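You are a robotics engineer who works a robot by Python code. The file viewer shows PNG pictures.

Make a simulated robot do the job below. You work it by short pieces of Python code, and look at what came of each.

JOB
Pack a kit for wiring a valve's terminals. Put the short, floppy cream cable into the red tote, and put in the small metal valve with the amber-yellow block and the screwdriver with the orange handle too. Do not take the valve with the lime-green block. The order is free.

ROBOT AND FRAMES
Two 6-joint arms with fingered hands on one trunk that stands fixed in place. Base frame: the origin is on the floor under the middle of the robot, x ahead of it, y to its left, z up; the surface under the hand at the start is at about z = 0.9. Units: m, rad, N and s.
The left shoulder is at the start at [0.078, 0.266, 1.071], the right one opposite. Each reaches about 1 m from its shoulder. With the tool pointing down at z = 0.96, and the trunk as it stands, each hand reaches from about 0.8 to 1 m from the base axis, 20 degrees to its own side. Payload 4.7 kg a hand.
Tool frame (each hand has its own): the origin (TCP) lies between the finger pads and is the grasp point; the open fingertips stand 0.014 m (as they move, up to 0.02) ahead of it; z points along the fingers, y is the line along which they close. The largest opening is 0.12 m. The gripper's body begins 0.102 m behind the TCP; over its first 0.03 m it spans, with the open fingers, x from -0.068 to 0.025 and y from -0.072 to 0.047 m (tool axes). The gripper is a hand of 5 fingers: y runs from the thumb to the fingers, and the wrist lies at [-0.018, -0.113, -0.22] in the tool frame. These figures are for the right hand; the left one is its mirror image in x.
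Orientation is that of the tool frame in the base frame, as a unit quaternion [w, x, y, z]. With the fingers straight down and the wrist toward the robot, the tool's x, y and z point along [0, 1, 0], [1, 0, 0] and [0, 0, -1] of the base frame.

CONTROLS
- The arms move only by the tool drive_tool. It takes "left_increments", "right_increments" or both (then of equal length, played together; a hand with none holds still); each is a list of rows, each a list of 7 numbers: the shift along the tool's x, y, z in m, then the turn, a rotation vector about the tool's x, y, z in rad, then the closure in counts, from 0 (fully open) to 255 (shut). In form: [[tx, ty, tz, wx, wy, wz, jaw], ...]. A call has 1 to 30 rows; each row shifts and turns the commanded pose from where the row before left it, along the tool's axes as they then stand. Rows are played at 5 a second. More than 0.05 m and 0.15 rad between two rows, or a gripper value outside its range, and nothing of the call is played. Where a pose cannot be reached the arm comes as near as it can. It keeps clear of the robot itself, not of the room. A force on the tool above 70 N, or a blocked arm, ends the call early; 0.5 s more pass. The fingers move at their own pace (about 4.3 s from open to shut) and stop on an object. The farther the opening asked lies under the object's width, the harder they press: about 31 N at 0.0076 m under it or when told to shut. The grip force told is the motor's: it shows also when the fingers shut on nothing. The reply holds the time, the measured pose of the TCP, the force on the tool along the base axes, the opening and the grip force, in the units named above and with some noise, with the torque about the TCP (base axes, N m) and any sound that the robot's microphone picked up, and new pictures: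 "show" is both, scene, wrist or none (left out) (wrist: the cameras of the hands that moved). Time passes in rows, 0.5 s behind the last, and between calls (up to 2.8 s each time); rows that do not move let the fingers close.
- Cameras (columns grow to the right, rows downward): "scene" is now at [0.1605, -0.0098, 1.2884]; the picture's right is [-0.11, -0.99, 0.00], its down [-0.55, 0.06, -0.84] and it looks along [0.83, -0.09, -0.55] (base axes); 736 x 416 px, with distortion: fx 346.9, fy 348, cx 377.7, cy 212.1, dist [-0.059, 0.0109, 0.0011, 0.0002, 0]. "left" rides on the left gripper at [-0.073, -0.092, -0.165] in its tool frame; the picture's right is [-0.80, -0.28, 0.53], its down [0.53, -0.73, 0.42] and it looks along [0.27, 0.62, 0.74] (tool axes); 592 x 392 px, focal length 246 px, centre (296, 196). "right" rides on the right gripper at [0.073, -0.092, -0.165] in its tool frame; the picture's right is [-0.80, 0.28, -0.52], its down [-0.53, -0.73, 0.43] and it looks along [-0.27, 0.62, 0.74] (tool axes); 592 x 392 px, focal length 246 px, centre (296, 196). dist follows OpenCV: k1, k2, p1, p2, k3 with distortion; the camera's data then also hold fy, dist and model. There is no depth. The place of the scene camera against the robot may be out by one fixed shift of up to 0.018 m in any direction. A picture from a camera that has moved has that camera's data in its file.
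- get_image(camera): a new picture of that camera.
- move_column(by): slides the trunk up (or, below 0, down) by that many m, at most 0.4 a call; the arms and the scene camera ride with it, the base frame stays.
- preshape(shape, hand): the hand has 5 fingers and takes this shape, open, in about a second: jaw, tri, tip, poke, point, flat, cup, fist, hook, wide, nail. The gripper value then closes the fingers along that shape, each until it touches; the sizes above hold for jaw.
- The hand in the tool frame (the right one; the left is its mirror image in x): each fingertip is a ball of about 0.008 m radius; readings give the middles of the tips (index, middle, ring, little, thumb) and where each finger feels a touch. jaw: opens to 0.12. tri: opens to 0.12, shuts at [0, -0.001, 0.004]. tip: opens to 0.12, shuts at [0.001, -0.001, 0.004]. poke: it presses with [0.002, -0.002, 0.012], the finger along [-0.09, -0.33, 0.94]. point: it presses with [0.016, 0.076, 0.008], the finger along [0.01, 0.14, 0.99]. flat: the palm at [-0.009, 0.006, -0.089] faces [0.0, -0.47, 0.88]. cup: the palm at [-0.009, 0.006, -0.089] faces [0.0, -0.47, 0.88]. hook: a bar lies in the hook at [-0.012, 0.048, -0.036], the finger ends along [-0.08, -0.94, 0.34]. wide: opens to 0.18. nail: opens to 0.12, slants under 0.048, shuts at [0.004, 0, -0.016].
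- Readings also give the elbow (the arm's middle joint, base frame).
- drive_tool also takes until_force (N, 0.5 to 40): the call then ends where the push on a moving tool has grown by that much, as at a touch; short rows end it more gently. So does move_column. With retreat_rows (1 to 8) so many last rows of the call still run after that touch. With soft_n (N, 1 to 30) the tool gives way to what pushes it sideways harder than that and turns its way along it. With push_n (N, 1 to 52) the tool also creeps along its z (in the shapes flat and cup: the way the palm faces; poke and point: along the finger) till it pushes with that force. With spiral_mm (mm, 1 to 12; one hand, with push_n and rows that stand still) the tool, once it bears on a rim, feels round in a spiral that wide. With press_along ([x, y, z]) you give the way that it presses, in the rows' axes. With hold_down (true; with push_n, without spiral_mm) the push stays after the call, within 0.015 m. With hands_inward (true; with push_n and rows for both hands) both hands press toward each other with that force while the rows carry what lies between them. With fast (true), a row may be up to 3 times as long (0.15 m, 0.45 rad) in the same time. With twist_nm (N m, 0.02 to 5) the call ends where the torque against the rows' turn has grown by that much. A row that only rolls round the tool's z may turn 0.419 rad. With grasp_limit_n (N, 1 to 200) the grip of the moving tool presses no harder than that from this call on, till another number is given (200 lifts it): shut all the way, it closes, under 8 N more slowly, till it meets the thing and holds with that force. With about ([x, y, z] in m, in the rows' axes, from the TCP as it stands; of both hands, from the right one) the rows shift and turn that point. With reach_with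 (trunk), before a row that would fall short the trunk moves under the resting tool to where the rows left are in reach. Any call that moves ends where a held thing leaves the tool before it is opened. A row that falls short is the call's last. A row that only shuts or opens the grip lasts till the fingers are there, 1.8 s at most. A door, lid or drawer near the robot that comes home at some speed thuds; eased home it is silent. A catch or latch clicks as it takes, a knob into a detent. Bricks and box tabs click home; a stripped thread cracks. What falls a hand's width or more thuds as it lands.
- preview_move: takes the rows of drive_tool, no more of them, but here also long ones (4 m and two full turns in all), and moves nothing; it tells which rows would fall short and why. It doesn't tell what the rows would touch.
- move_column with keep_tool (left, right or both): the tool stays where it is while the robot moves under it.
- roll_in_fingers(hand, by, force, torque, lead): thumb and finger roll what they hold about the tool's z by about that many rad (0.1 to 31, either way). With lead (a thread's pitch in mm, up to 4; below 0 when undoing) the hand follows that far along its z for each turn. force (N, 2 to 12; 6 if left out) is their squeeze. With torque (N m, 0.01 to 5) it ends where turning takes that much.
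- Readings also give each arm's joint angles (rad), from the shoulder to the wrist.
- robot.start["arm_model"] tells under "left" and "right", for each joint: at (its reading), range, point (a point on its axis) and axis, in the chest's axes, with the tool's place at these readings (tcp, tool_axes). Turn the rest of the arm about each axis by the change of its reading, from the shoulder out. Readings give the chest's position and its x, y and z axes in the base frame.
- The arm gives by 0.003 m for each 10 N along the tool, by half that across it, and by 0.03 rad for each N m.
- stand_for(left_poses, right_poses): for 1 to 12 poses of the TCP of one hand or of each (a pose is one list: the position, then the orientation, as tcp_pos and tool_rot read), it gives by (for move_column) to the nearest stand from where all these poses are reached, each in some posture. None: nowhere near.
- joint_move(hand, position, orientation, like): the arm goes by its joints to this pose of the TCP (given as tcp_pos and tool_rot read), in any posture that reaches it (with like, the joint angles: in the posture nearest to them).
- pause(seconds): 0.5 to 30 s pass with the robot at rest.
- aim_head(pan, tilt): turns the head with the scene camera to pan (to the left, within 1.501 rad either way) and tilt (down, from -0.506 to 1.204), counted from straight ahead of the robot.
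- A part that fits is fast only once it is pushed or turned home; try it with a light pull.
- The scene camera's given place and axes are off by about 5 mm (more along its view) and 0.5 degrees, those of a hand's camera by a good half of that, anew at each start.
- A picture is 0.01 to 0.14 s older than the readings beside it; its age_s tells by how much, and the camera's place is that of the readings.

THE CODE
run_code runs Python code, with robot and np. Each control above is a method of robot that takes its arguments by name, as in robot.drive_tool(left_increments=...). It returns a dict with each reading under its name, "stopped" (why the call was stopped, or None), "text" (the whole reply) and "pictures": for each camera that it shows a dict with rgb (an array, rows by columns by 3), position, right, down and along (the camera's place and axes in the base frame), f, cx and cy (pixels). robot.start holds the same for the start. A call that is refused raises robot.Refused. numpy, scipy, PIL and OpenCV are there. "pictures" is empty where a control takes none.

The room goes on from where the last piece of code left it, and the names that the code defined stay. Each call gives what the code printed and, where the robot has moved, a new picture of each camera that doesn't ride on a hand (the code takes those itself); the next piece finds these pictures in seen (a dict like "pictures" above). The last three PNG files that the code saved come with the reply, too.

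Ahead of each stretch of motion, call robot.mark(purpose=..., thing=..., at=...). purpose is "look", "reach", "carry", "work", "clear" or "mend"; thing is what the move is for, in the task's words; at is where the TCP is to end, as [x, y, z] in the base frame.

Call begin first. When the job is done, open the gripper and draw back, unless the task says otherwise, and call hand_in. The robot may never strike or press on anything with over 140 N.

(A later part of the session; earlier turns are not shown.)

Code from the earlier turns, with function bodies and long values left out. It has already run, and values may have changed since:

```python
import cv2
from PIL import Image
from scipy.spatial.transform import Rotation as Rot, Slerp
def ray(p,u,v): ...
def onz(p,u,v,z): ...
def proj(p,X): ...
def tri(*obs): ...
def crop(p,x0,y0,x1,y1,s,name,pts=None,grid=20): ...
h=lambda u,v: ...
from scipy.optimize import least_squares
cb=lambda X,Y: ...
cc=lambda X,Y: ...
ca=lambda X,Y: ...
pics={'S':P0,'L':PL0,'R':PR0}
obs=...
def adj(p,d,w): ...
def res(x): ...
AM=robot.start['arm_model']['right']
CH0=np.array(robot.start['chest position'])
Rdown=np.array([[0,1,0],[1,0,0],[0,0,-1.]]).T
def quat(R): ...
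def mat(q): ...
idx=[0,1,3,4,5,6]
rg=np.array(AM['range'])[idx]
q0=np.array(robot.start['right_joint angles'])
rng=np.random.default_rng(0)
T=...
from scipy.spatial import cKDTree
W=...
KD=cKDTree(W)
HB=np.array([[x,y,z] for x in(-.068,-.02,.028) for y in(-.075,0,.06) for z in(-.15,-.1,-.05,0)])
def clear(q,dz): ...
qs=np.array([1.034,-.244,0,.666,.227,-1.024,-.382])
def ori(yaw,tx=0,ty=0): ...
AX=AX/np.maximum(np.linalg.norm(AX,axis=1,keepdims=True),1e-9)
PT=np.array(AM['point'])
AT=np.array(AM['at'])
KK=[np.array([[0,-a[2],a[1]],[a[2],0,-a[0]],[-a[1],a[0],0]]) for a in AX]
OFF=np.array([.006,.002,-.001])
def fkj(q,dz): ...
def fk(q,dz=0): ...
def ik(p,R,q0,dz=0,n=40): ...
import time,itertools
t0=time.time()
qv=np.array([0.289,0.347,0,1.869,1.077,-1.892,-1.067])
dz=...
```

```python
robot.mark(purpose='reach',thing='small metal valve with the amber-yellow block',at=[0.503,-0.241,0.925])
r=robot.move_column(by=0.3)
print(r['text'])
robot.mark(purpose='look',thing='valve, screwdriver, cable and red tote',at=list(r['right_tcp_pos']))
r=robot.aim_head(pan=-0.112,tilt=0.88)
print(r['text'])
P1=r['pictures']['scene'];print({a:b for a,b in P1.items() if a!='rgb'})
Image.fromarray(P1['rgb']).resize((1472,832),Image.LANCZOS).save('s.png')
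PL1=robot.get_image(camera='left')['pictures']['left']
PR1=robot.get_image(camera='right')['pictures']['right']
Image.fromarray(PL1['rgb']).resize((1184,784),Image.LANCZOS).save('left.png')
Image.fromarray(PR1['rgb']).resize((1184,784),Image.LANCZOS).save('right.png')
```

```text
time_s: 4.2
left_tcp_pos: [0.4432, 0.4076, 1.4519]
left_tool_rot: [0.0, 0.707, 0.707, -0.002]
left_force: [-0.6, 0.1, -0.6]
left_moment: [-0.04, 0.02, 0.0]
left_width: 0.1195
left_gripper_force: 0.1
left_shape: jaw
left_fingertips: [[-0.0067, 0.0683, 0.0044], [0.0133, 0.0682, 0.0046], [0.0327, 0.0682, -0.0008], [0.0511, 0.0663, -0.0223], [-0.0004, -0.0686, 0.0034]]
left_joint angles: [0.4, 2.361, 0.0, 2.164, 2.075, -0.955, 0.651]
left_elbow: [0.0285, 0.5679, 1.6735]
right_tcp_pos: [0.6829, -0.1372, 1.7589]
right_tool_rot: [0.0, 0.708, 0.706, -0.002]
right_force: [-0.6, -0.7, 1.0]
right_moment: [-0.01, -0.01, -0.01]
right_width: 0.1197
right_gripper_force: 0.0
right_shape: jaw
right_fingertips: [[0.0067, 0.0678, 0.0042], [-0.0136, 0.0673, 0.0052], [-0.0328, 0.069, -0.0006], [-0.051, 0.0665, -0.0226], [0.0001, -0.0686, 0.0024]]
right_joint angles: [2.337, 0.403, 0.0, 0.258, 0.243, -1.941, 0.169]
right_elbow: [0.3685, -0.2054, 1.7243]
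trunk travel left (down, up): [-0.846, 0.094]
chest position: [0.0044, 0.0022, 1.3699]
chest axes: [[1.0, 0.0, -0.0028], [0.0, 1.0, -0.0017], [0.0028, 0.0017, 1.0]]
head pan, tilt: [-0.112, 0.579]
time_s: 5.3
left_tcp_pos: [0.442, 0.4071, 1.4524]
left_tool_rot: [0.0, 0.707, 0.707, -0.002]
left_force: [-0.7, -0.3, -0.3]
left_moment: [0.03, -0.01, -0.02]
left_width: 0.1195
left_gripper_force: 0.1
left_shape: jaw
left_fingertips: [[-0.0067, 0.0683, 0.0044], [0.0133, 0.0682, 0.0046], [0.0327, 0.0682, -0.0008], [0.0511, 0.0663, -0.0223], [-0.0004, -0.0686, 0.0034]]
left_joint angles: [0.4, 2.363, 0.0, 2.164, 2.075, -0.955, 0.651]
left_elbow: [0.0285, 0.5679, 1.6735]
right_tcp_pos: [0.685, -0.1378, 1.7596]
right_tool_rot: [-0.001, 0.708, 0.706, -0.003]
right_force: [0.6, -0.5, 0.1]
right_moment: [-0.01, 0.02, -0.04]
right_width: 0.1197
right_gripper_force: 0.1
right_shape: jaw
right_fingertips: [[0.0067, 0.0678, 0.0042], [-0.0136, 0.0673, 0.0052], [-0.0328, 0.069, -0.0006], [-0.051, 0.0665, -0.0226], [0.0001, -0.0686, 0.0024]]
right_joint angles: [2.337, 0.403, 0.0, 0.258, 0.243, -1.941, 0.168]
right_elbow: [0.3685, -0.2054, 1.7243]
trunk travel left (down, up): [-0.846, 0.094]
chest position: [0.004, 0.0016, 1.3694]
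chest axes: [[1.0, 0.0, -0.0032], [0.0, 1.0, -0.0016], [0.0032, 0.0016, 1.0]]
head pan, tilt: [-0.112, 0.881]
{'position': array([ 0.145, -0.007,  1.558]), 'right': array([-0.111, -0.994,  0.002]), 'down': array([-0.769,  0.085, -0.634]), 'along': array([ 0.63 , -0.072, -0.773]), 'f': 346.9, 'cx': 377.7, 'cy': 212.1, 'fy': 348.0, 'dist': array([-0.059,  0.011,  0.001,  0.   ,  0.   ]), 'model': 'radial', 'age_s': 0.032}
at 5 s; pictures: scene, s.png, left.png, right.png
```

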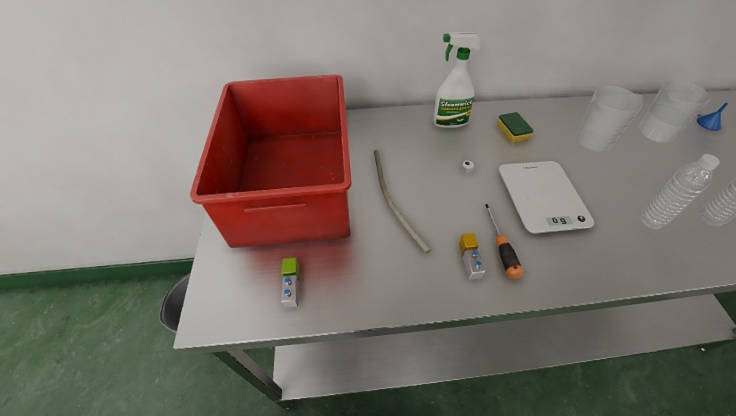

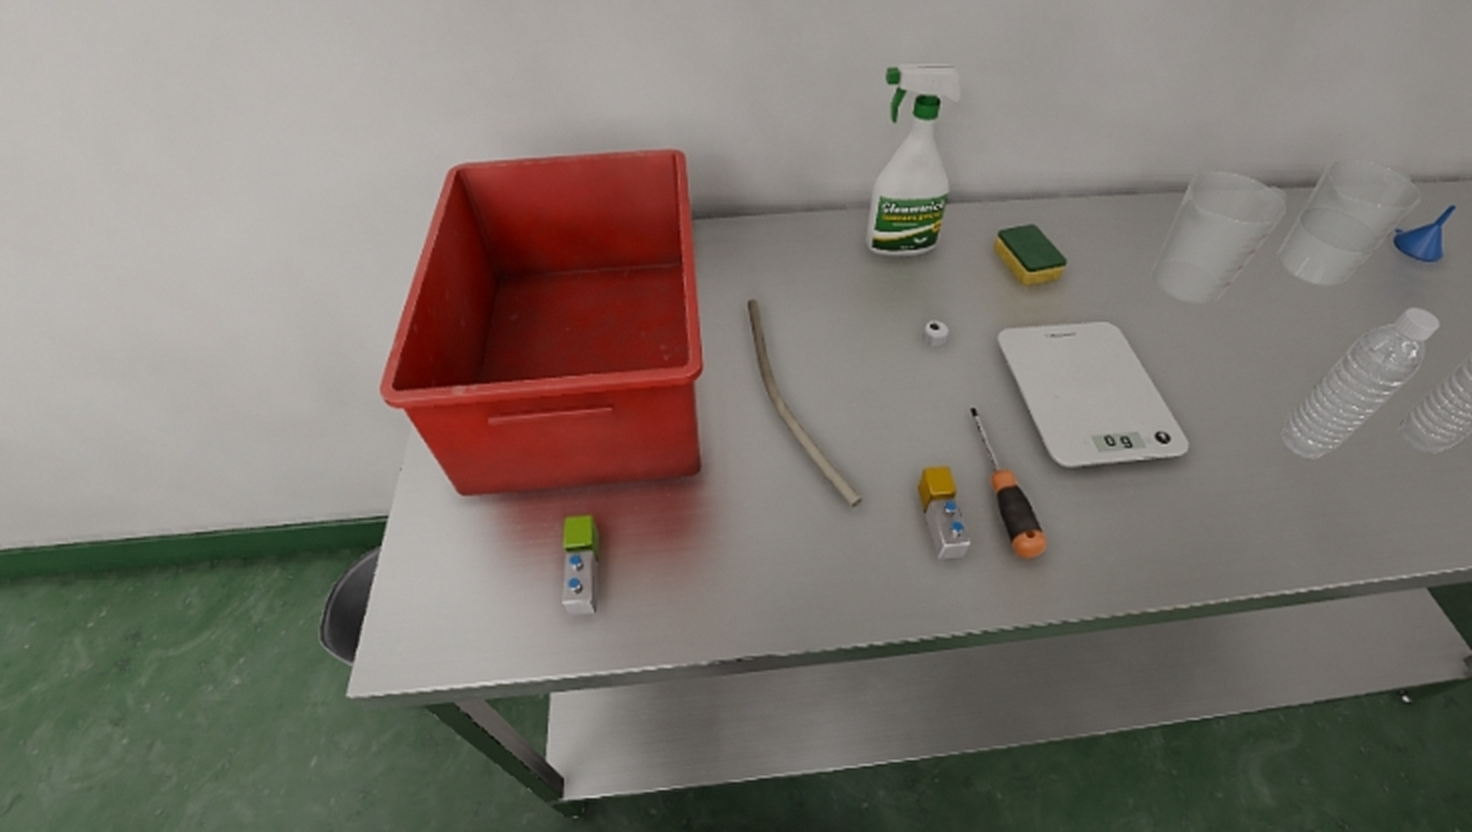

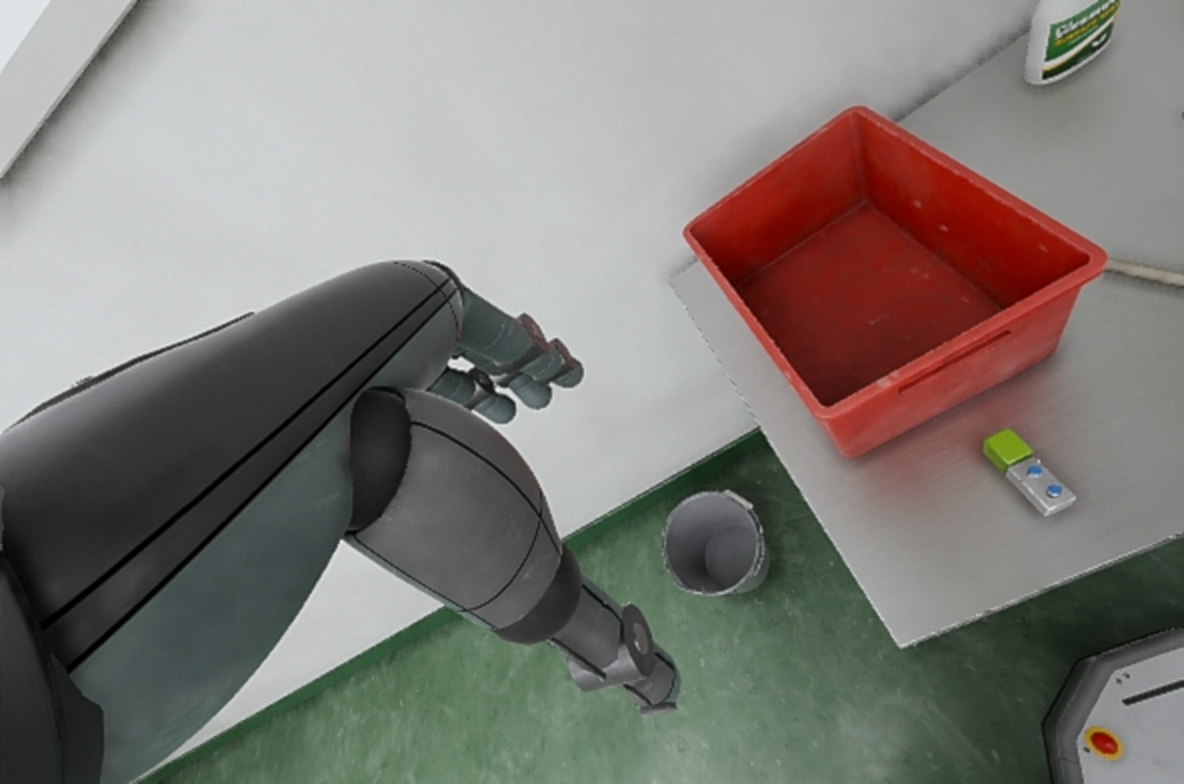

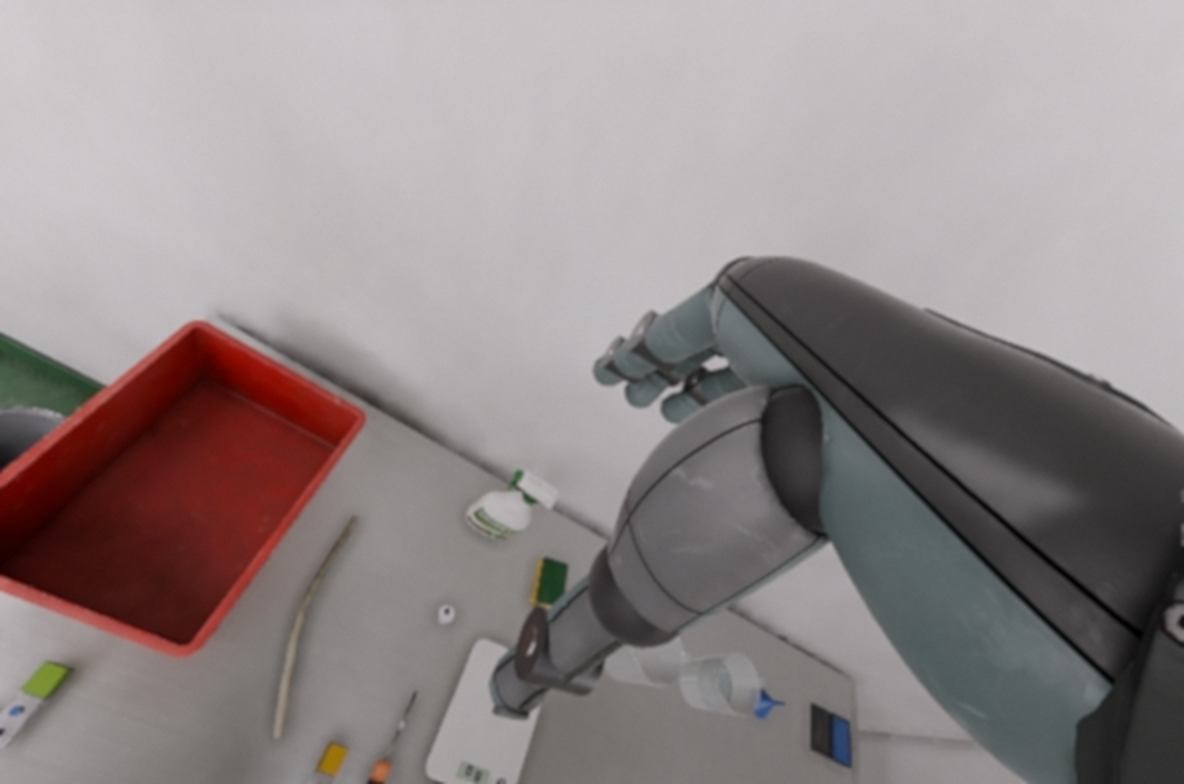

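```python
DZ=0.3015
last=r
def cur(): return np.array(last['right_tcp_pos']),mat(last['right_tool_rot'])
def curq(): return np.array(last['right_joint angles'])
def cnt(w): return float(np.clip(255*(1-w/0.12),0,255))
def rows_of(poses,jaw,start=None):
    p,R=start or cur();rows=[]
    jaw=np.broadcast_to(jaw,len(poses))
    for (p2,R2),j in zip(poses,jaw):
        rows.append([*map(float,R.T@(p2-p)),*map(float,Rot.from_matrix(R.T@R2).as_rotvec()),float(j)]);p,R=p2,R2
    return rows
def resample(dense,vl=.042,va=.125,ramp=3,n=None):
    d=[max(np.linalg.norm(b[0]-a[0])/vl,Rot.from_matrix(a[1].T@b[1]).magnitude()/va) for a,b in zip(dense,dense[1:])]
    s=np.r_[0,np.cumsum(np.maximum(d,1e-9))]
    for m in range(n or 1,200):
        w=np.array([min(1,(i+1)/ramp,(m-i)/ramp) for i in range(m)])
        if w.sum()>=s[-1]:break
    u=np.clip(np.cumsum(w)/w.sum()*s[-1],0,s[-1])
    P=np.array([a[0] for a in dense]);sl=Slerp(s,Rot.from_matrix([a[1] for a in dense]))
    return [(np.array([np.interp(x,s,P[:,k]) for k in range(3)]),sl(x).as_matrix()) for x in u]
def check(poses,q=None,every=1):
    q=curq() if q is None else q
    for i,(p,R) in enumerate(poses):
        q,e=ik(p,R,q,DZ)
        if i%every==0 or e>1e-3 or i==len(poses)-1: print(i,p,q,'err %.4f'%e,clear(q,DZ))
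    return q
def brief(r):
    print('\n'.join(l for l in r['text'].split('\n') if not l.startswith(('left_','chest axes','head','trunk'))));print('stopped:',r['stopped'])
def go(poses,jaw,**kw):
    global last
    last=robot.drive_tool(right_increments=rows_of(poses,jaw),**kw);brief(last);return last
pre=np.array([.505,-.241,1.01]);Rv=ori(90,0,-12)
qa=curq();qb,e=ik(pre,Rv,qv,DZ)
p0,R0=cur();pm,Rm,_=fk(qa,DZ)
dense=[]
for t in np.linspace(0,1,100):
    p,R,_=fk(qa*(1-t)+qb*t,DZ);dense.append((p+(p0-pm)*(1-t),R))
path=resample(dense);print(len(path));check(path)
print(robot.preview_move(right_increments=rows_of(path,0))['text'])
```

```text
25
0 [ 0.695 -0.14   1.75 ] [ 2.303  0.402  0.     0.286  0.257 -1.935  0.152] err 0.0000 [0.689 0.832 0.673]
1 [ 0.713 -0.143  1.731] [ 2.244  0.404  0.     0.339  0.285 -1.93   0.119] err 0.0000 [0.669 0.813 0.654]
2 [ 0.738 -0.149  1.699] [ 2.153  0.407  0.     0.422  0.326 -1.924  0.069] err 0.0000 [0.639 0.782 0.623]
3 [ 0.761 -0.156  1.666] [ 2.063  0.409  0.     0.506  0.368 -1.92   0.019] err 0.0000 [0.609 0.75  0.59 ]
4 [ 0.78  -0.163  1.631] [ 1.972  0.412  0.     0.591  0.409 -1.916 -0.03 ] err 0.0001 [0.579 0.716 0.555]
5 [ 0.795 -0.171  1.594] [ 1.881  0.415  0.     0.675  0.451 -1.911 -0.08 ] err 0.0001 [0.55  0.681 0.52 ]
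6 [ 0.808 -0.178  1.556] [ 1.791  0.417  0.     0.759  0.492 -1.906 -0.129] err 0.0000 [0.522 0.646 0.483]
7 [ 0.816 -0.186  1.517] [ 1.701  0.42   0.     0.843  0.534 -1.902 -0.178] err 0.0000 [0.496 0.61  0.447]
8 [ 0.821 -0.194  1.477] [ 1.611  0.423  0.     0.927  0.575 -1.898 -0.227] err 0.0000 [0.473 0.574 0.41 ]
9 [ 0.823 -0.201  1.437] [ 1.521  0.425  0.     1.01   0.616 -1.894 -0.275] err 0.0000 [0.452 0.539 0.374]
10 [ 0.82  -0.208  1.397] [ 1.431  0.428  0.     1.094  0.657 -1.889 -0.324] err 0.0000 [0.434 0.506 0.339]
11 [ 0.814 -0.215  1.358] [ 1.342  0.43   0.     1.177  0.698 -1.885 -0.372] err 0.0000 [0.42  0.474 0.305]
12 [ 0.804 -0.222  1.319] [ 1.253  0.433  0.     1.26   0.739 -1.881 -0.42 ] err 0.0000 [0.41  0.445 0.274]
13 [ 0.791 -0.227  1.281] [ 1.165  0.436  0.     1.342  0.78  -1.877 -0.467] err 0.0000 [0.405 0.419 0.246]
14 [ 0.774 -0.233  1.244] [ 1.077  0.438  0.     1.424  0.821 -1.873 -0.515] err 0.0000 [0.404 0.395 0.222]
15 [ 0.755 -0.237  1.209] [ 0.99   0.441  0.     1.506  0.861 -1.869 -0.562] err 0.0000 [0.403 0.376 0.203]
16 [ 0.732 -0.241  1.175] [ 0.903  0.444  0.     1.587  0.901 -1.864 -0.609] err 0.0000 [0.402 0.36  0.188]
17 [ 0.706 -0.243  1.144] [ 0.817  0.446  0.     1.668  0.941 -1.86  -0.655] err 0.0000 [0.4   0.348 0.179]
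18 [ 0.677 -0.245  1.115] [ 0.731  0.449  0.     1.747  0.981 -1.856 -0.701] err 0.0000 [0.399 0.341 0.175]
19 [ 0.647 -0.246  1.088] [ 0.646  0.451  0.     1.827  1.02  -1.852 -0.747] err 0.0000 [0.397 0.34  0.175]
20 [ 0.614 -0.246  1.065] [ 0.562  0.454  0.     1.905  1.059 -1.848 -0.792] err 0.0000 [0.394 0.344 0.174]
21 [ 0.579 -0.245  1.043] [ 0.479  0.457  0.     1.983  1.097 -1.844 -0.836] err 0.0000 [0.391 0.354 0.178]
22 [ 0.543 -0.244  1.025] [ 0.396  0.459  0.     2.06   1.136 -1.839 -0.881] err 0.0000 [0.39  0.367 0.181]
23 [ 0.518 -0.242  1.015] [ 0.341  0.461  0.     2.111  1.161 -1.837 -0.91 ] err 0.0000 [0.392 0.378 0.177]
24 [ 0.505 -0.241  1.01 ] [ 0.314  0.462  0.     2.136  1.173 -1.835 -0.924] err 0.0000 [0.393 0.384 0.177]
every row is in reach
right fingertips at the last pose, as now bent (base frame): [[0.5, -0.173, 1.002], [0.52, -0.173, 1.006], [0.539, -0.172, 1.015], [0.551, -0.174, 1.04], [0.507, -0.31, 1.004]]
at 5 s; pictures: scene
```

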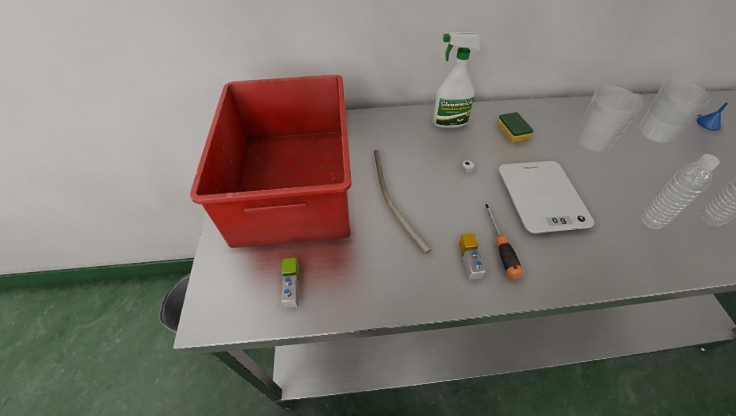

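```python
def bez(P,t):
    P=np.array(P,float)
    while len(P)>1:P=P[:-1]*(1-t)+P[1:]*t
    return P[0]
def scan(poses,q=None):
    q=curq() if q is None else q;Q=[];E=[]
    for p,R in poses:
        q,e=ik(p,R,q,DZ);Q.append(q);E.append(e)
    return np.array(Q),max(E)
sl=Slerp([0,1],Rot.from_matrix([R0,Rv]))
for amp in(10,15,20,25):
  for c1,c2 in(([.64,-.17,1.5],[.55,-.22,1.25]),([.70,-.17,1.55],[.58,-.23,1.25]),([.74,-.17,1.55],[.6,-.24,1.25])):
    dense=[(bez([p0,c1,c2,pre],t),Rot.from_euler('y',-amp*6.75*t*(1-t)**2,degrees=True).as_matrix()@sl(t).as_matrix()) for t in np.linspace(0,1,100)]
    path=resample(dense);Q,e=scan(path)
    print(amp,c1,len(path),round(e,4),Q[:,5].min().round(3),np.abs(np.diff(np.r_[[curq()],Q],axis=0)).max(0))
```

```text
10 [0.64, -0.17, 1.5] 21 0.1264 -2.007 [0.143 0.032 0.    0.313 0.108 0.066 0.166]
10 [0.7, -0.17, 1.55] 21 0.0943 -2.007 [0.151 0.032 0.    0.307 0.106 0.066 0.15 ]
10 [0.74, -0.17, 1.55] 21 0.0758 -2.007 [0.154 0.033 0.    0.292 0.097 0.066 0.141]
15 [0.64, -0.17, 1.5] 21 0.1165 -2.007 [0.15  0.032 0.    0.334 0.101 0.066 0.164]
15 [0.7, -0.17, 1.55] 21 0.0864 -2.007 [0.159 0.033 0.    0.316 0.098 0.066 0.15 ]
15 [0.74, -0.17, 1.55] 22 0.0688 -2.007 [0.157 0.032 0.    0.296 0.086 0.066 0.134]
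20 [0.64, -0.17, 1.5] 21 0.1078 -2.007 [0.156 0.033 0.    0.341 0.092 0.066 0.163]
20 [0.7, -0.17, 1.55] 22 0.079 -2.007 [0.148 0.032 0.    0.307 0.08  0.066 0.144]
20 [0.74, -0.17, 1.55] 22 0.0627 -2.007 [0.151 0.033 0.    0.297 0.073 0.066 0.135]
25 [0.64, -0.17, 1.5] 22 0.0996 -2.007 [0.145 0.033 0.    0.326 0.072 0.066 0.156]
25 [0.7, -0.17, 1.55] 22 0.0729 -2.007 [0.142 0.033 0.    0.305 0.071 0.066 0.145]
25 [0.74, -0.17, 1.55] 22 0.0596 -2.007 [0.145 0.034 0.    0.296 0.071 0.066 0.135]
at 5 s; pictures: none, as the robot has not moved
```

```python
dense=[]
for t in np.linspace(0,1,100):
    p,R,_=fk(qa*(1-t)+qb*t,DZ);dense.append((p+(p0-pm)*(1-t)+np.array([-.035,0,0])*6.75*t*t*(1-t),R))
path=resample(dense);Q,e=scan(path);print(len(path),e,Q[:,5].min())
jaw=np.linspace(0,cnt(.056),len(path))
pv=robot.preview_move(right_increments=rows_of(path,jaw))['text'];print(pv)
assert e<1e-3 and 'every row is in reach' in pv
robot.mark(purpose='reach',thing='small metal valve with the amber-yellow block',at=[0.505,-0.241,0.925])
r=go(path,jaw,show='both')
def show(r,tag=''):
    for c,p in r['pictures'].items():
        Image.fromarray(p['rgb']).resize((p['rgb'].shape[1]*2,p['rgb'].shape[0]*2),Image.LANCZOS).save(c+tag+'.png')
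show(r);PR2=r['pictures']['right'];P2=r['pictures']['scene']
```

```text
24 9.778139698751325e-05 -1.9649392176219564
every row is in reach
right fingertips at the last pose, as now bent (base frame): [[0.5, -0.173, 1.002], [0.52, -0.173, 1.005], [0.538, -0.172, 1.014], [0.551, -0.174, 1.04], [0.507, -0.31, 1.004]]
time_s: 11.5
right_tcp_pos: [0.5052, -0.2417, 1.0062]
right_tool_rot: [0.105, -0.001, 0.994, 0.0]
right_force: [-0.1, -0.7, 0.4]
right_moment: [0.0, -0.01, 0.02]
right_width: 0.0562
right_gripper_force: 0.0
right_shape: jaw
right_fingertips: [[0.0077, 0.0352, 0.0049], [-0.014, 0.0357, 0.0041], [-0.0324, 0.0381, -0.0004], [-0.0505, 0.0401, -0.0145], [-0.0004, -0.0375, 0.0039]]
right_joint angles: [0.318, 0.447, 0.0, 2.128, 1.155, -1.836, -0.939]
right_elbow: [0.2389, -0.444, 1.0166]
right joints allow a turn about the tool's z of: [1.745, -0.175]
chest position: [0.0023, 0.0012, 1.3689]
stopped: None
at 12 s; pictures: scene, scene.png, right.png
```

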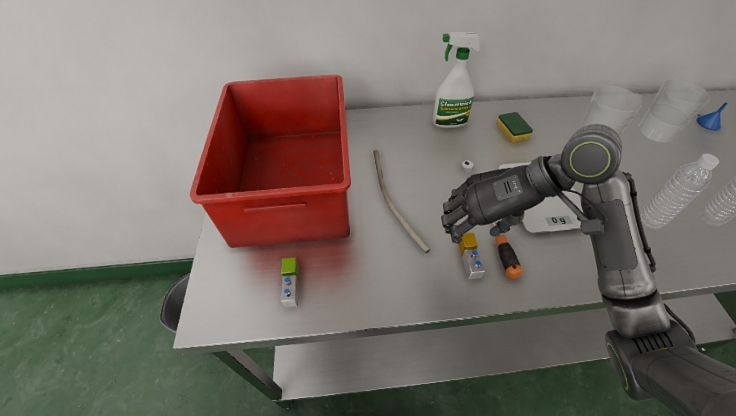

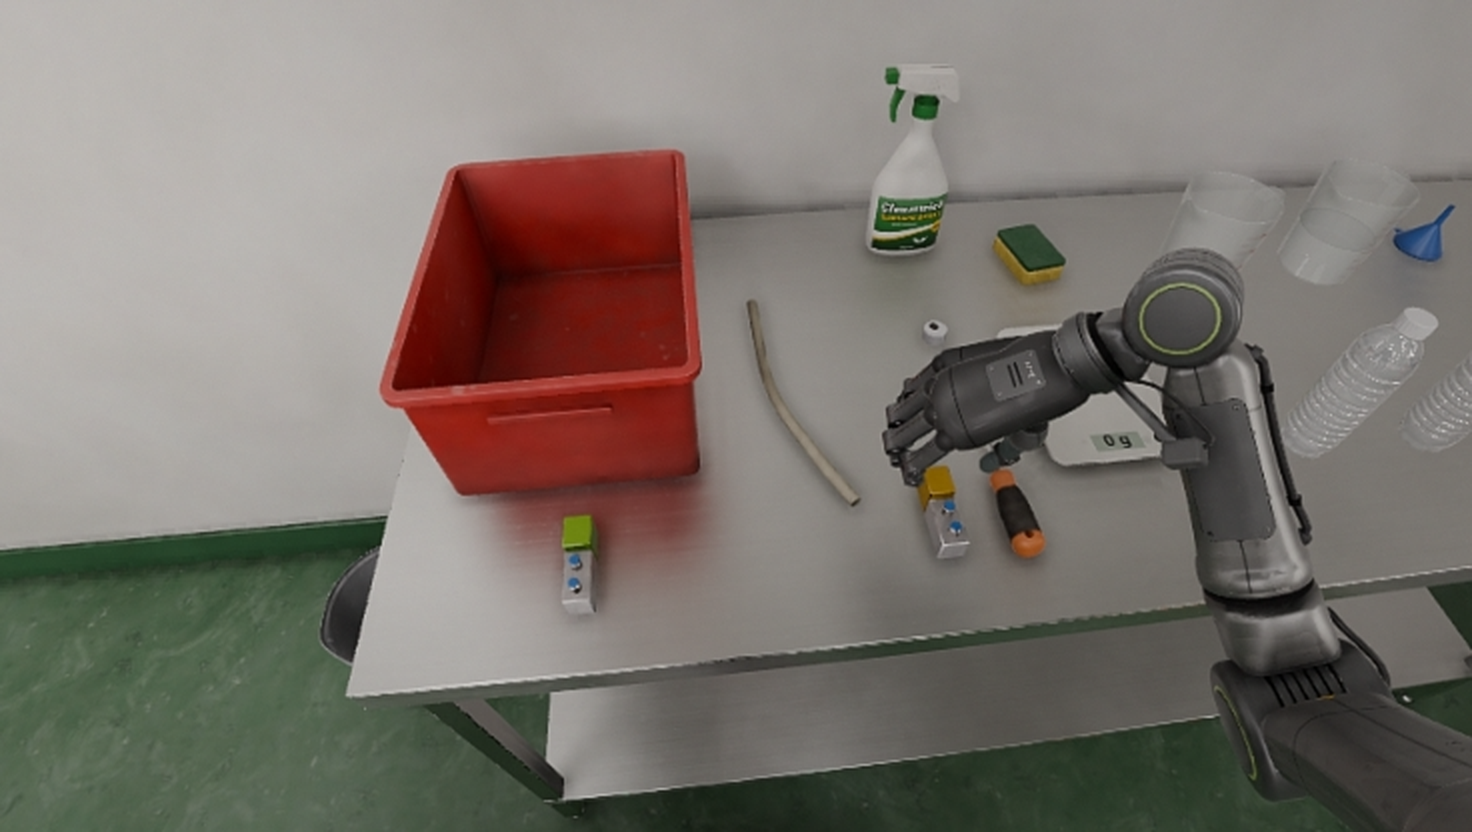

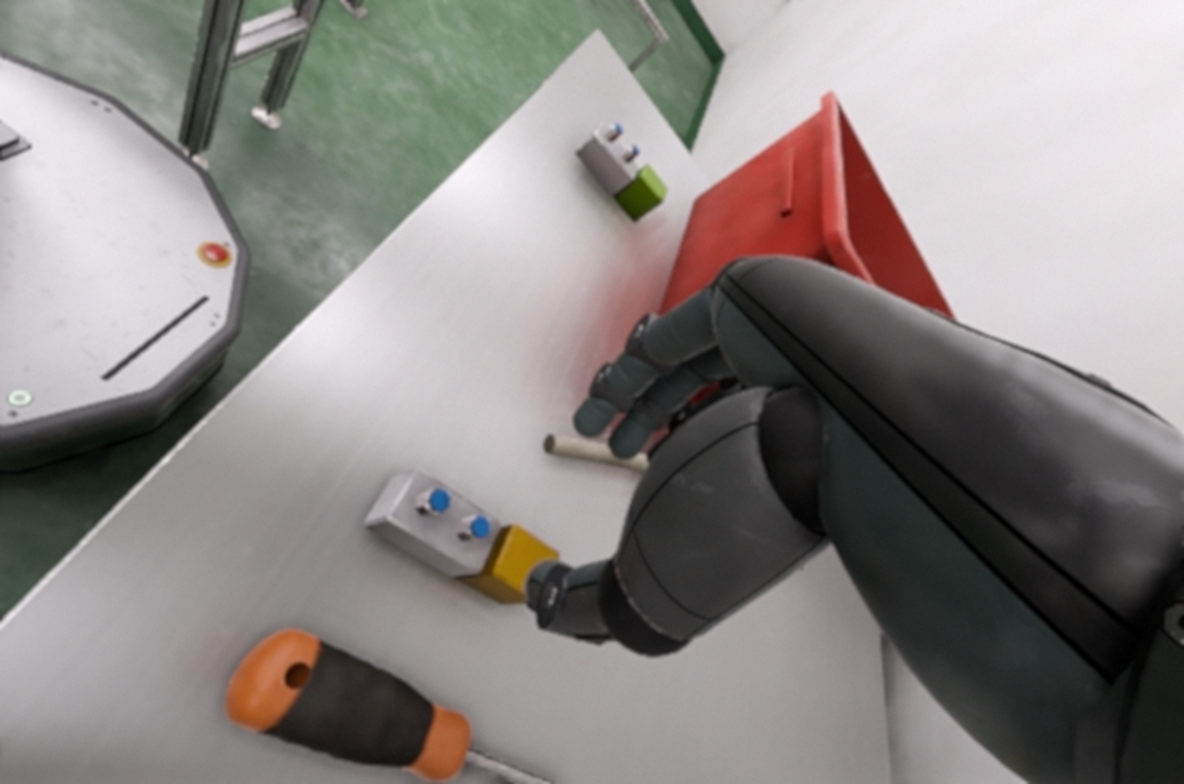

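```python
crop(PR2,100,200,340,392,5,'a.png')
crop(P1,410,195,540,290,8,'b.png')
crop(P2,430,110,680,340,4,'c.png',pts=[cur()[0]+cur()[1]@np.array(t) for t in last['right_fingertips']+[[.073,-.092,-.165],[-.018,-.113,-.22]]]+list(np.linspace(*fk(curq(),DZ)[2][[3,5]],8)))
```

```text
at 12 s; pictures: a.png, b.png, c.png
```

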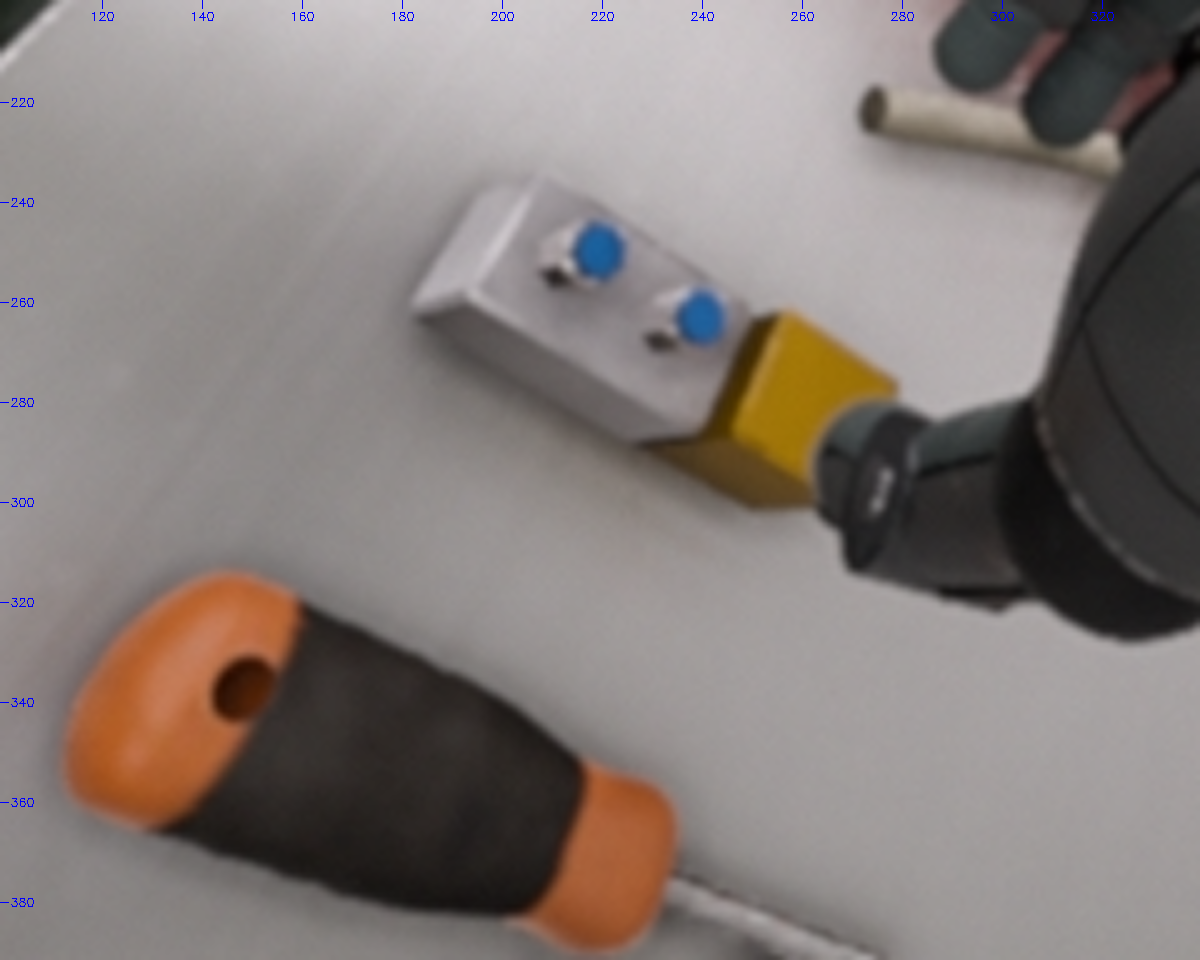

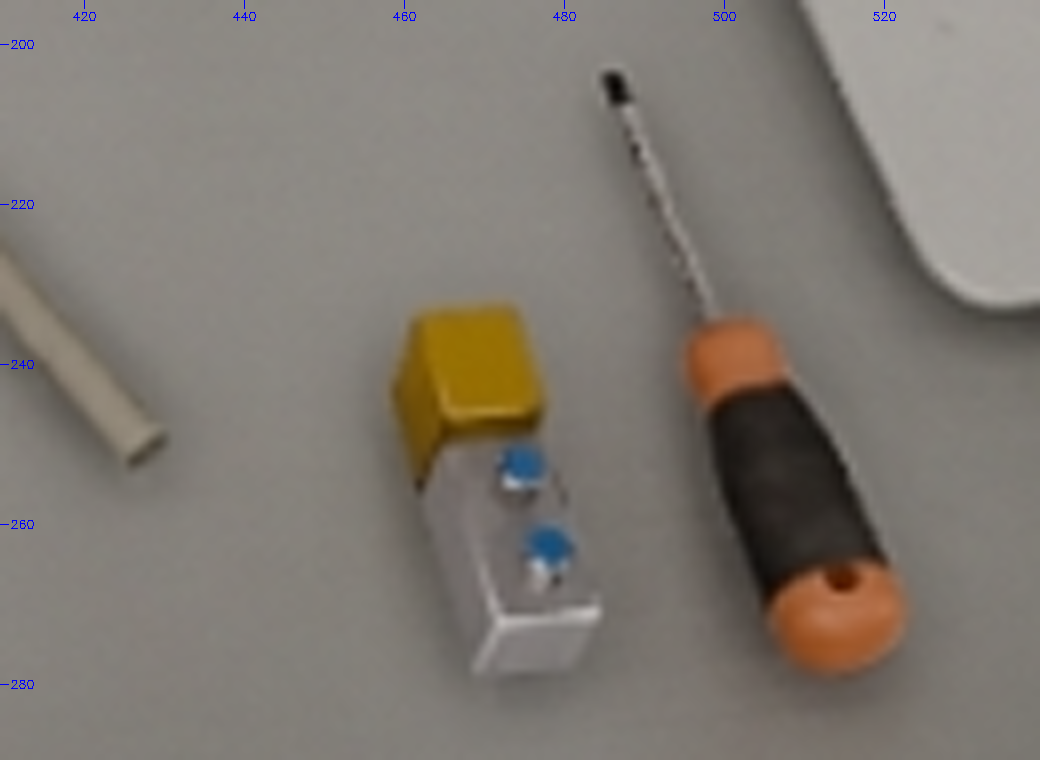

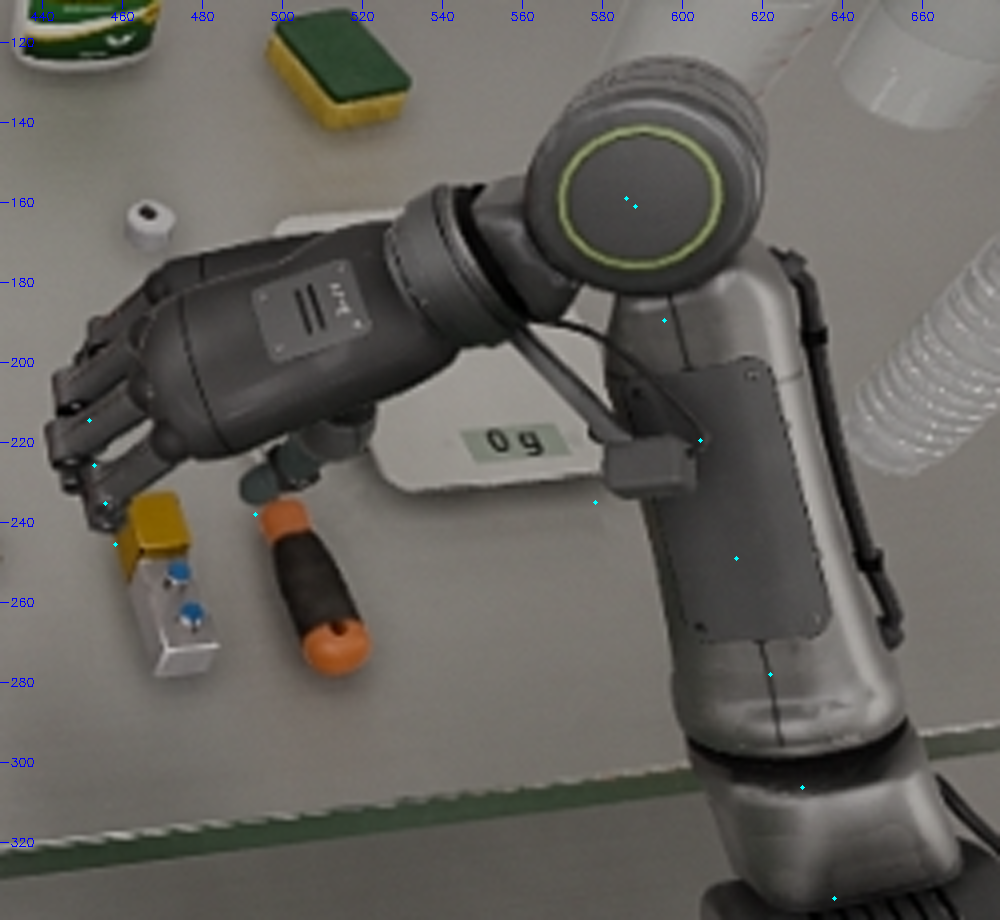

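```python
c2=lambda X,Y:(100+X/5-.5,200+Y/5-.5)
c1=lambda X,Y:(410+X/8-.5,195+Y/8-.5)
pics.update(S1=P1,L1=PL1,R1=PR1,R2=PR2,S2=P2)
def add(n,**k): obs.setdefault(n,{}).update(k)
add('tc',S1=h(347,696),L1=h(900,647),R2=h(598,29))
add('cfar',S1=h(752,301),R1=h(354,517))
add('cnear',S1=c1(146,447),R1=h(277,737),R2=c2(874,110))
add('b1',S1=h(576,561),L1=h(1036,470),R2=h(618,0) if 0 else h(636,151))
add('b2',S1=h(575,584),L1=h(1055,490),R2=h(618,129))
add('sdtip',S1=c1(611,75),R1=h(415,692))
add('white',S1=h(934,327),R1=h(447,610))
add('a1',S=ca(387,493),S1=c1(523,462),R2=c2(701,317))
add('a2',S=ca(447,590),S1=c1(549,544),R2=c2(599,250))
add('vbL',S=ca(352,820),S1=c1(478,673),R2=c2(490,187))
add('vbR',S=ca(490,812),S1=c1(572,668),R2=c2(413,306))
add('vtL',S=ca(388,710),S1=c1(500,622),R2=c2(541,175))
add('vtR',S=ca(528,700),S1=c1(599,610),R2=c2(470,292))
add('ynL',S=ca(268,445),S1=c1(443,413),R2=c2(787,311))
add('ynR',S=ca(402,435),S1=c1(542,404),R2=c2(733,432))
add('yfL',S=ca(203,332),S1=c1(420,314),R2=c2(899,385))
add('hole',S=ca(875,648),S1=c1(841,578),R2=c2(245,689))
add('tBL',S1=h(454,166),L1=h(685,232),R1=h(197,323))
add('tBR',S1=h(682,153),L1=h(858,107),R1=h(364,415))
add('tFL',S1=h(384,392),L1=h(826,417),S=h(237,343),L=h(741,234),R2=h(832,94))
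add('tFR',S1=h(698,373),L1=h(1105,256),S=h(677,320),R2=h(838,240))
add('tfloorBL',S1=h(499,277),R=h(197,282),R1=h(208,381))
add('tfloorBR',L1=h(866,202),R1=h(333,450))
names=list(obs)
X0=np.array([tri(*[(pics[c],*uv) for c,uv in obs[n].items()])[0] for n in names])
def fix(p,c,x):
    i='SLR'.index(c[0]);M=np.array([p['right'],p['down'],p['along']]).T
    return adj(p,M@x[6*i:6*i+3]+(x[18:21] if i==0 else 0),M@x[6*i+3:6*i+6])
thumb=cur()[0]+cur()[1]@np.array(last['right_fingertips'][4]);index=cur()[0]+cur()[1]@np.array(last['right_fingertips'][0]);middle=cur()[0]+cur()[1]@np.array(last['right_fingertips'][1])
def res(x):
    r=list(x[:21]/np.array([.005,.005,.008,.007,.007,.007]+[.0025,.0025,.004,.004,.004,.004]*2+[.008]*3))
    Q={c:fix(p,c,x) for c,p in pics.items()}
    zt=x[21];X=x[22:].reshape(-1,3);r.append((zt-0.9)/0.01)
    for n,Xi in zip(names,X):
        for c,uv in obs[n].items(): r+=list((proj(Q[c],Xi)[0]-uv)/(1.5 if n[0]=='t' and n!='tc' else 0.7))
        if n in('tc','m3','m4','vbL','vbR'): r.append((Xi[2]-zt)/0.001)
        if n in('cfar','cnear'): r.append((Xi[2]-zt-0.0065)/0.0015)
    r+=list((proj(Q['S2'],thumb)[0]-(430+259/4-.5,110+487/4-.5))/1.2)
    r+=list((proj(Q['R2'],index)[0]-c2(977,47))/2)+list((proj(Q['R2'],middle)[0]-c2(1064,104))/2)
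    return np.array(r)
s=least_squares(res,np.r_[np.zeros(21),0.9,X0.ravel()],loss='soft_l1');CX=s.x[:21];zt=s.x[21]
np.set_printoptions(precision=4)
print(s.cost,len(s.fun),CX,zt,s.fun[-6:])
PTS=dict(zip(names,s.x[22:].reshape(-1,3)))
for n,Xi in PTS.items():print(n,Xi)
R2=fix(PR2,'R',CX)
for n,uv in [('butt',c2(95,690)),('L1',c2(300,603)),('R1',c2(160,828)),('L2',c2(470,683)),('R2',c2(350,895)),('L3',c2(585,765)),('R3',c2(520,915)),('shaft',c2(670,890))]: print(n,onz(R2,*uv,zt+.016))
```

```text
28.236399245641465 241 [ 0.0001 -0.0012  0.0011 -0.0173 -0.0013  0.0051  0.0036  0.0024 -0.0015  0.0045 -0.0001  0.0004  0.      0.002  -0.0001  0.      0.0061 -0.0004  0.0029
 -0.0005 -0.0076] 0.9011244028201484 [ 0.8701 -0.0186 -1.1067  1.5082  0.0152  1.5134]
tc [0.385  0.3498 0.9005]
cfar [ 0.8683 -0.0831  0.9082]
cnear [ 0.5368 -0.1622  0.9073]
b1 [0.4815 0.1319 0.9439]
b2 [0.4571 0.1322 0.9437]
sdtip [ 0.6522 -0.3293  0.9051]
white [ 0.7889 -0.3188  0.9123]
g1 [0.5333 0.1452 0.9399]
g2 [0.5325 0.1192 0.9403]
g3 [0.5008 0.1182 0.9384]
g4 [0.5009 0.1453 0.9398]
m1 [0.4454 0.1455 0.93  ]
m2 [0.445  0.1191 0.9291]
m3 [0.4449 0.146  0.9019]
m4 [0.4444 0.1198 0.9011]
tBL [0.9734 0.2799 1.0796]
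tBR [ 0.9751 -0.005   1.0765]
a1 [ 0.5002 -0.2484  0.942 ]
a2 [ 0.4761 -0.2482  0.9419]
vbL [ 0.463  -0.2338  0.9016]
vbR [ 0.4629 -0.2605  0.9005]
vtL [ 0.4643 -0.2357  0.9265]
vtR [ 0.4641 -0.2611  0.9264]
ynL [ 0.5201 -0.2352  0.9365]
ynR [ 0.5196 -0.2615  0.9364]
yfL [ 0.5517 -0.2356  0.9376]
hole [ 0.465  -0.3257  0.9292]
tFL [0.5923 0.2831 1.0792]
tFR [ 0.59   -0.0035  1.0773]
tfloorBL [0.9691 0.268  0.9058]
tfloorBR [0.9521 0.017  0.922 ]
butt [ 0.4499 -0.3318  0.9171]
L1 [ 0.4691 -0.3126  0.9171]
R1 [ 0.4683 -0.3437  0.9171]
L2 [ 0.5016 -0.3132  0.9171]
R2 [ 0.4992 -0.344   0.9171]
L3 [ 0.5283 -0.3175  0.9171]
R3 [ 0.528  -0.3396  0.9171]
shaft [ 0.5543 -0.3295  0.9171]
at 12 s; pictures: none, as the robot has not moved
```

```python
def line(p1,R1=None,n=None,vl=.03,via=(),**k):
    p0,R0=cur();R1=R0 if R1 is None else R1
    sl=Slerp([0,1],Rot.from_matrix([R0,R1]))
    return resample([(bez([p0,*via,p1],t),sl(t).as_matrix()) for t in np.linspace(0,1,60)],vl=vl,n=n,**k)
g=np.array([.507,-.2475,.9215])
robot.mark(purpose='reach',thing='small metal valve with the amber-yellow block',at=g.tolist())
path=line(g,Rv,vl=.022,via=[[.507,-.2475,.98]])
r=go(path,np.linspace(cnt(.054),cnt(.044),len(path)),show='both');show(r)
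```

```text
time_s: 13.2
right_tcp_pos: [0.5084, -0.2463, 0.9242]
right_tool_rot: [0.105, -0.001, 0.994, 0.001]
right_force: [-0.1, 0.4, -0.5]
right_moment: [0.0, 0.02, 0.01]
right_width: 0.0429
right_gripper_force: 0.1
right_shape: jaw
right_fingertips: [[0.0062, 0.0302, 0.0043], [-0.0129, 0.031, 0.005], [-0.0329, 0.0307, -0.0004], [-0.0507, 0.0336, -0.0149], [-0.0003, -0.0306, 0.0047]]
right_joint angles: [0.211, 0.367, 0.0, 1.991, 1.03, -1.749, -1.173]
right_elbow: [0.1939, -0.4148, 0.9859]
right joints allow a turn about the tool's z of: [1.745, -0.349]
chest position: [0.0021, 0.0014, 1.3689]
stopped: None
at 13 s; pictures: scene, scene.png, right.png
```

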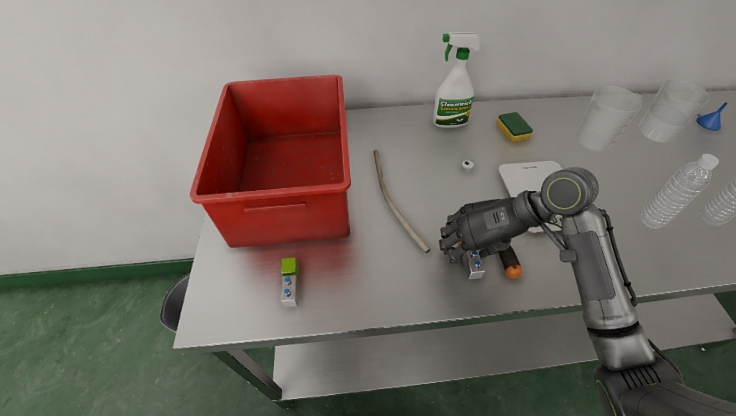

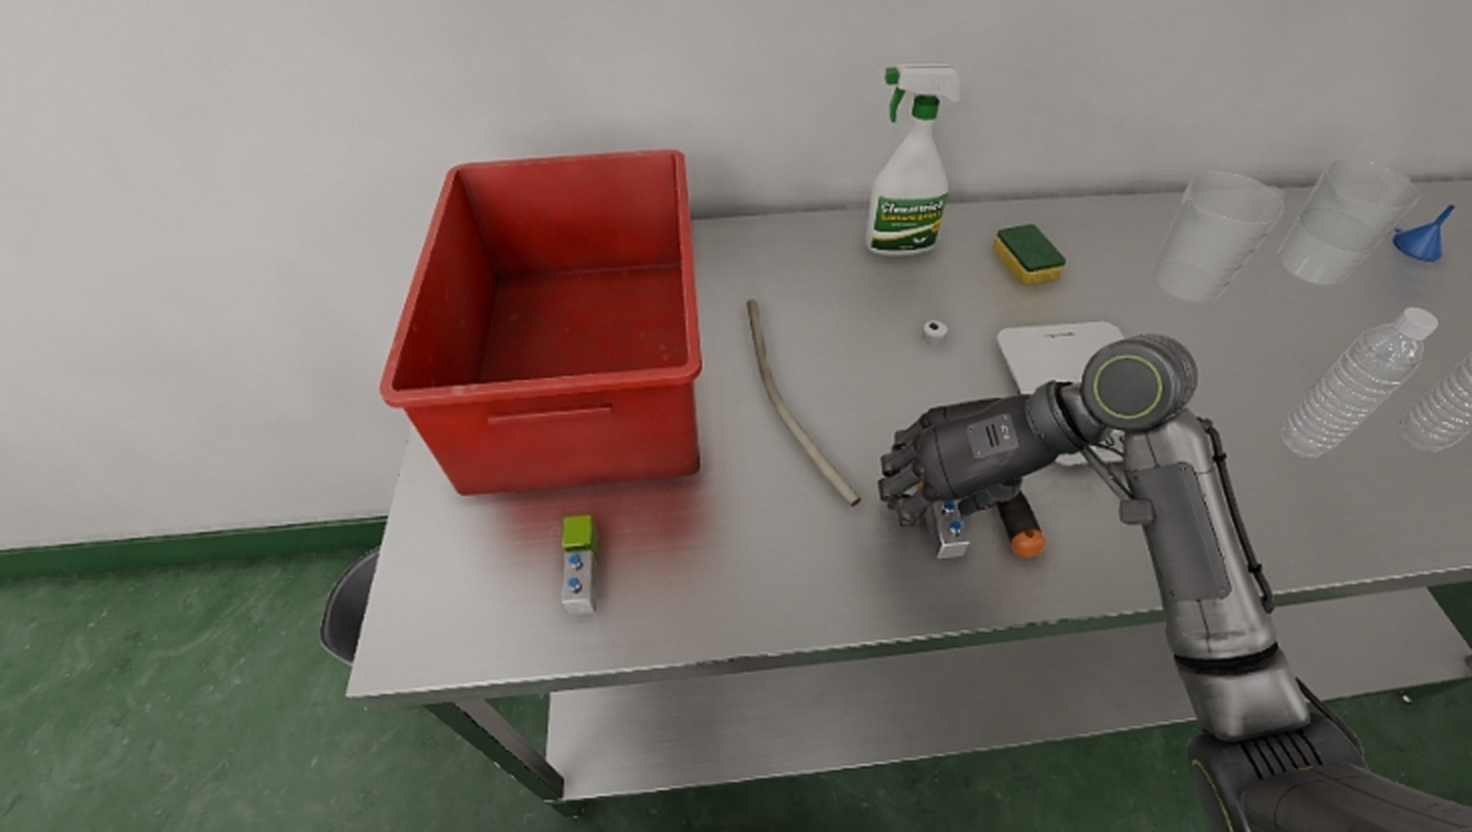

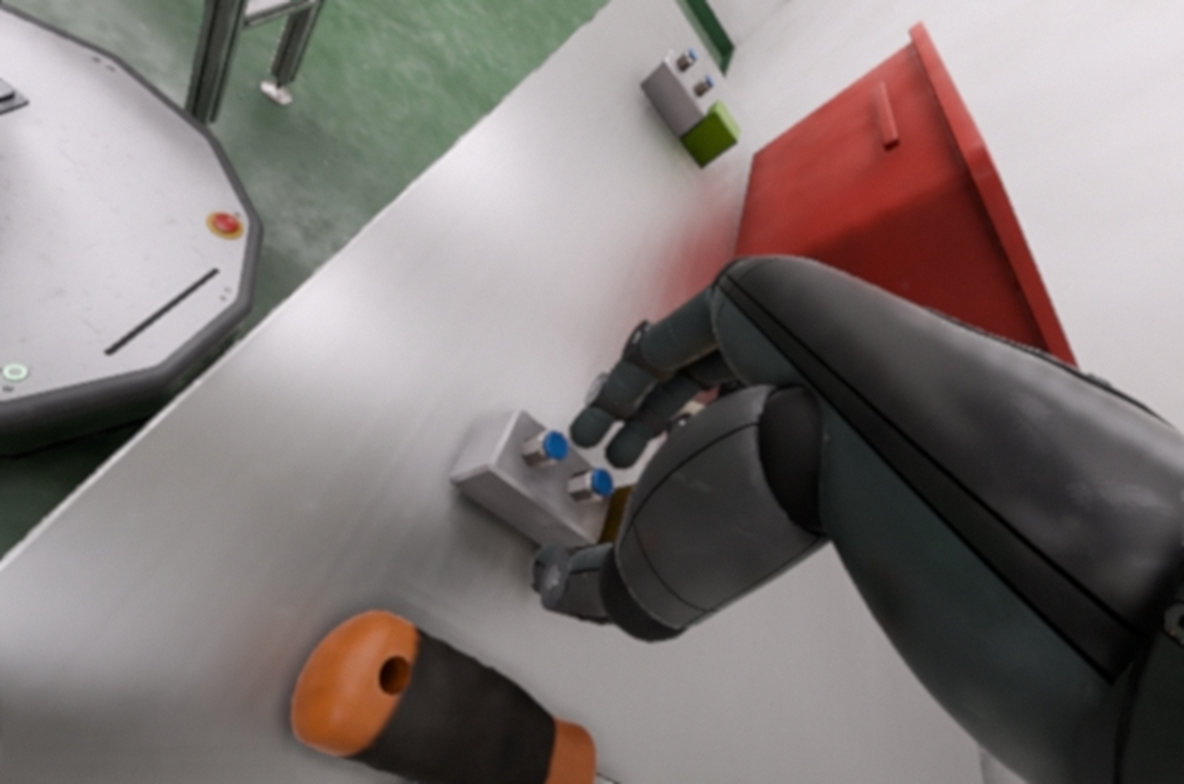

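```python
meas=cur
CMD=(np.array([.5075,-.2466,.925]),Rv)
def meas(): return np.array(last['right_tcp_pos']),mat(last['right_tool_rot'])
def cur(): return CMD
def go(poses,jaw,**kw):
    global last,CMD
    last=robot.drive_tool(right_increments=rows_of(poses,jaw),**kw);brief(last)
    CMD=poses[-1] if (last['stopped'] is None and 'push_n' not in kw) else meas()
    print('meas-cmd',meas()[0]-CMD[0],Rot.from_matrix(meas()[1]@CMD[1].T).as_rotvec())
    return last
g=np.array([.5075,-.2475,.9205])
r=go([(g,Rv),(g,Rv),(g,Rv)],[cnt(.044),255,255],grasp_limit_n=22,show='wrist');show(r)
```

```text
time_s: 15.1
right_tcp_pos: [0.5075, -0.2462, 0.9184]
right_tool_rot: [0.105, -0.001, 0.994, 0.0]
right_force: [0.7, -1.3, -0.5]
right_mean force: [-0.13, -0.25, -0.21]
right_moment: [-0.03, 0.05, 0.03]
right_width: 0.021
right_gripper_force: 22.0
right_shape: jaw
right_fingertips: [[0.0065, 0.0181, 0.0053], [-0.0124, 0.0168, 0.0034], [-0.0327, 0.0144, 0.0011], [-0.0514, 0.0154, -0.0136], [0.0019, -0.0219, 0.0039]]
right_touch: [[0.0069, 0.0131, 0.005], [-0.013, 0.0104, 0.0038], [-0.0318, 0.0088, 0.0], -, [0.0007, -0.0163, 0.0041]]
right_joint angles: [0.202, 0.365, 0.0, 1.984, 1.025, -1.742, -1.185]
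right_elbow: [0.1901, -0.4113, 0.9855]
right joints allow a turn about the tool's z of: [1.745, -0.349]
chest position: [0.0021, 0.0012, 1.3689]
stopped: None
meas-cmd [ 0.      0.0013 -0.0021] [-0.0002 -0.001   0.002 ]
at 15 s; pictures: scene, right.png
```

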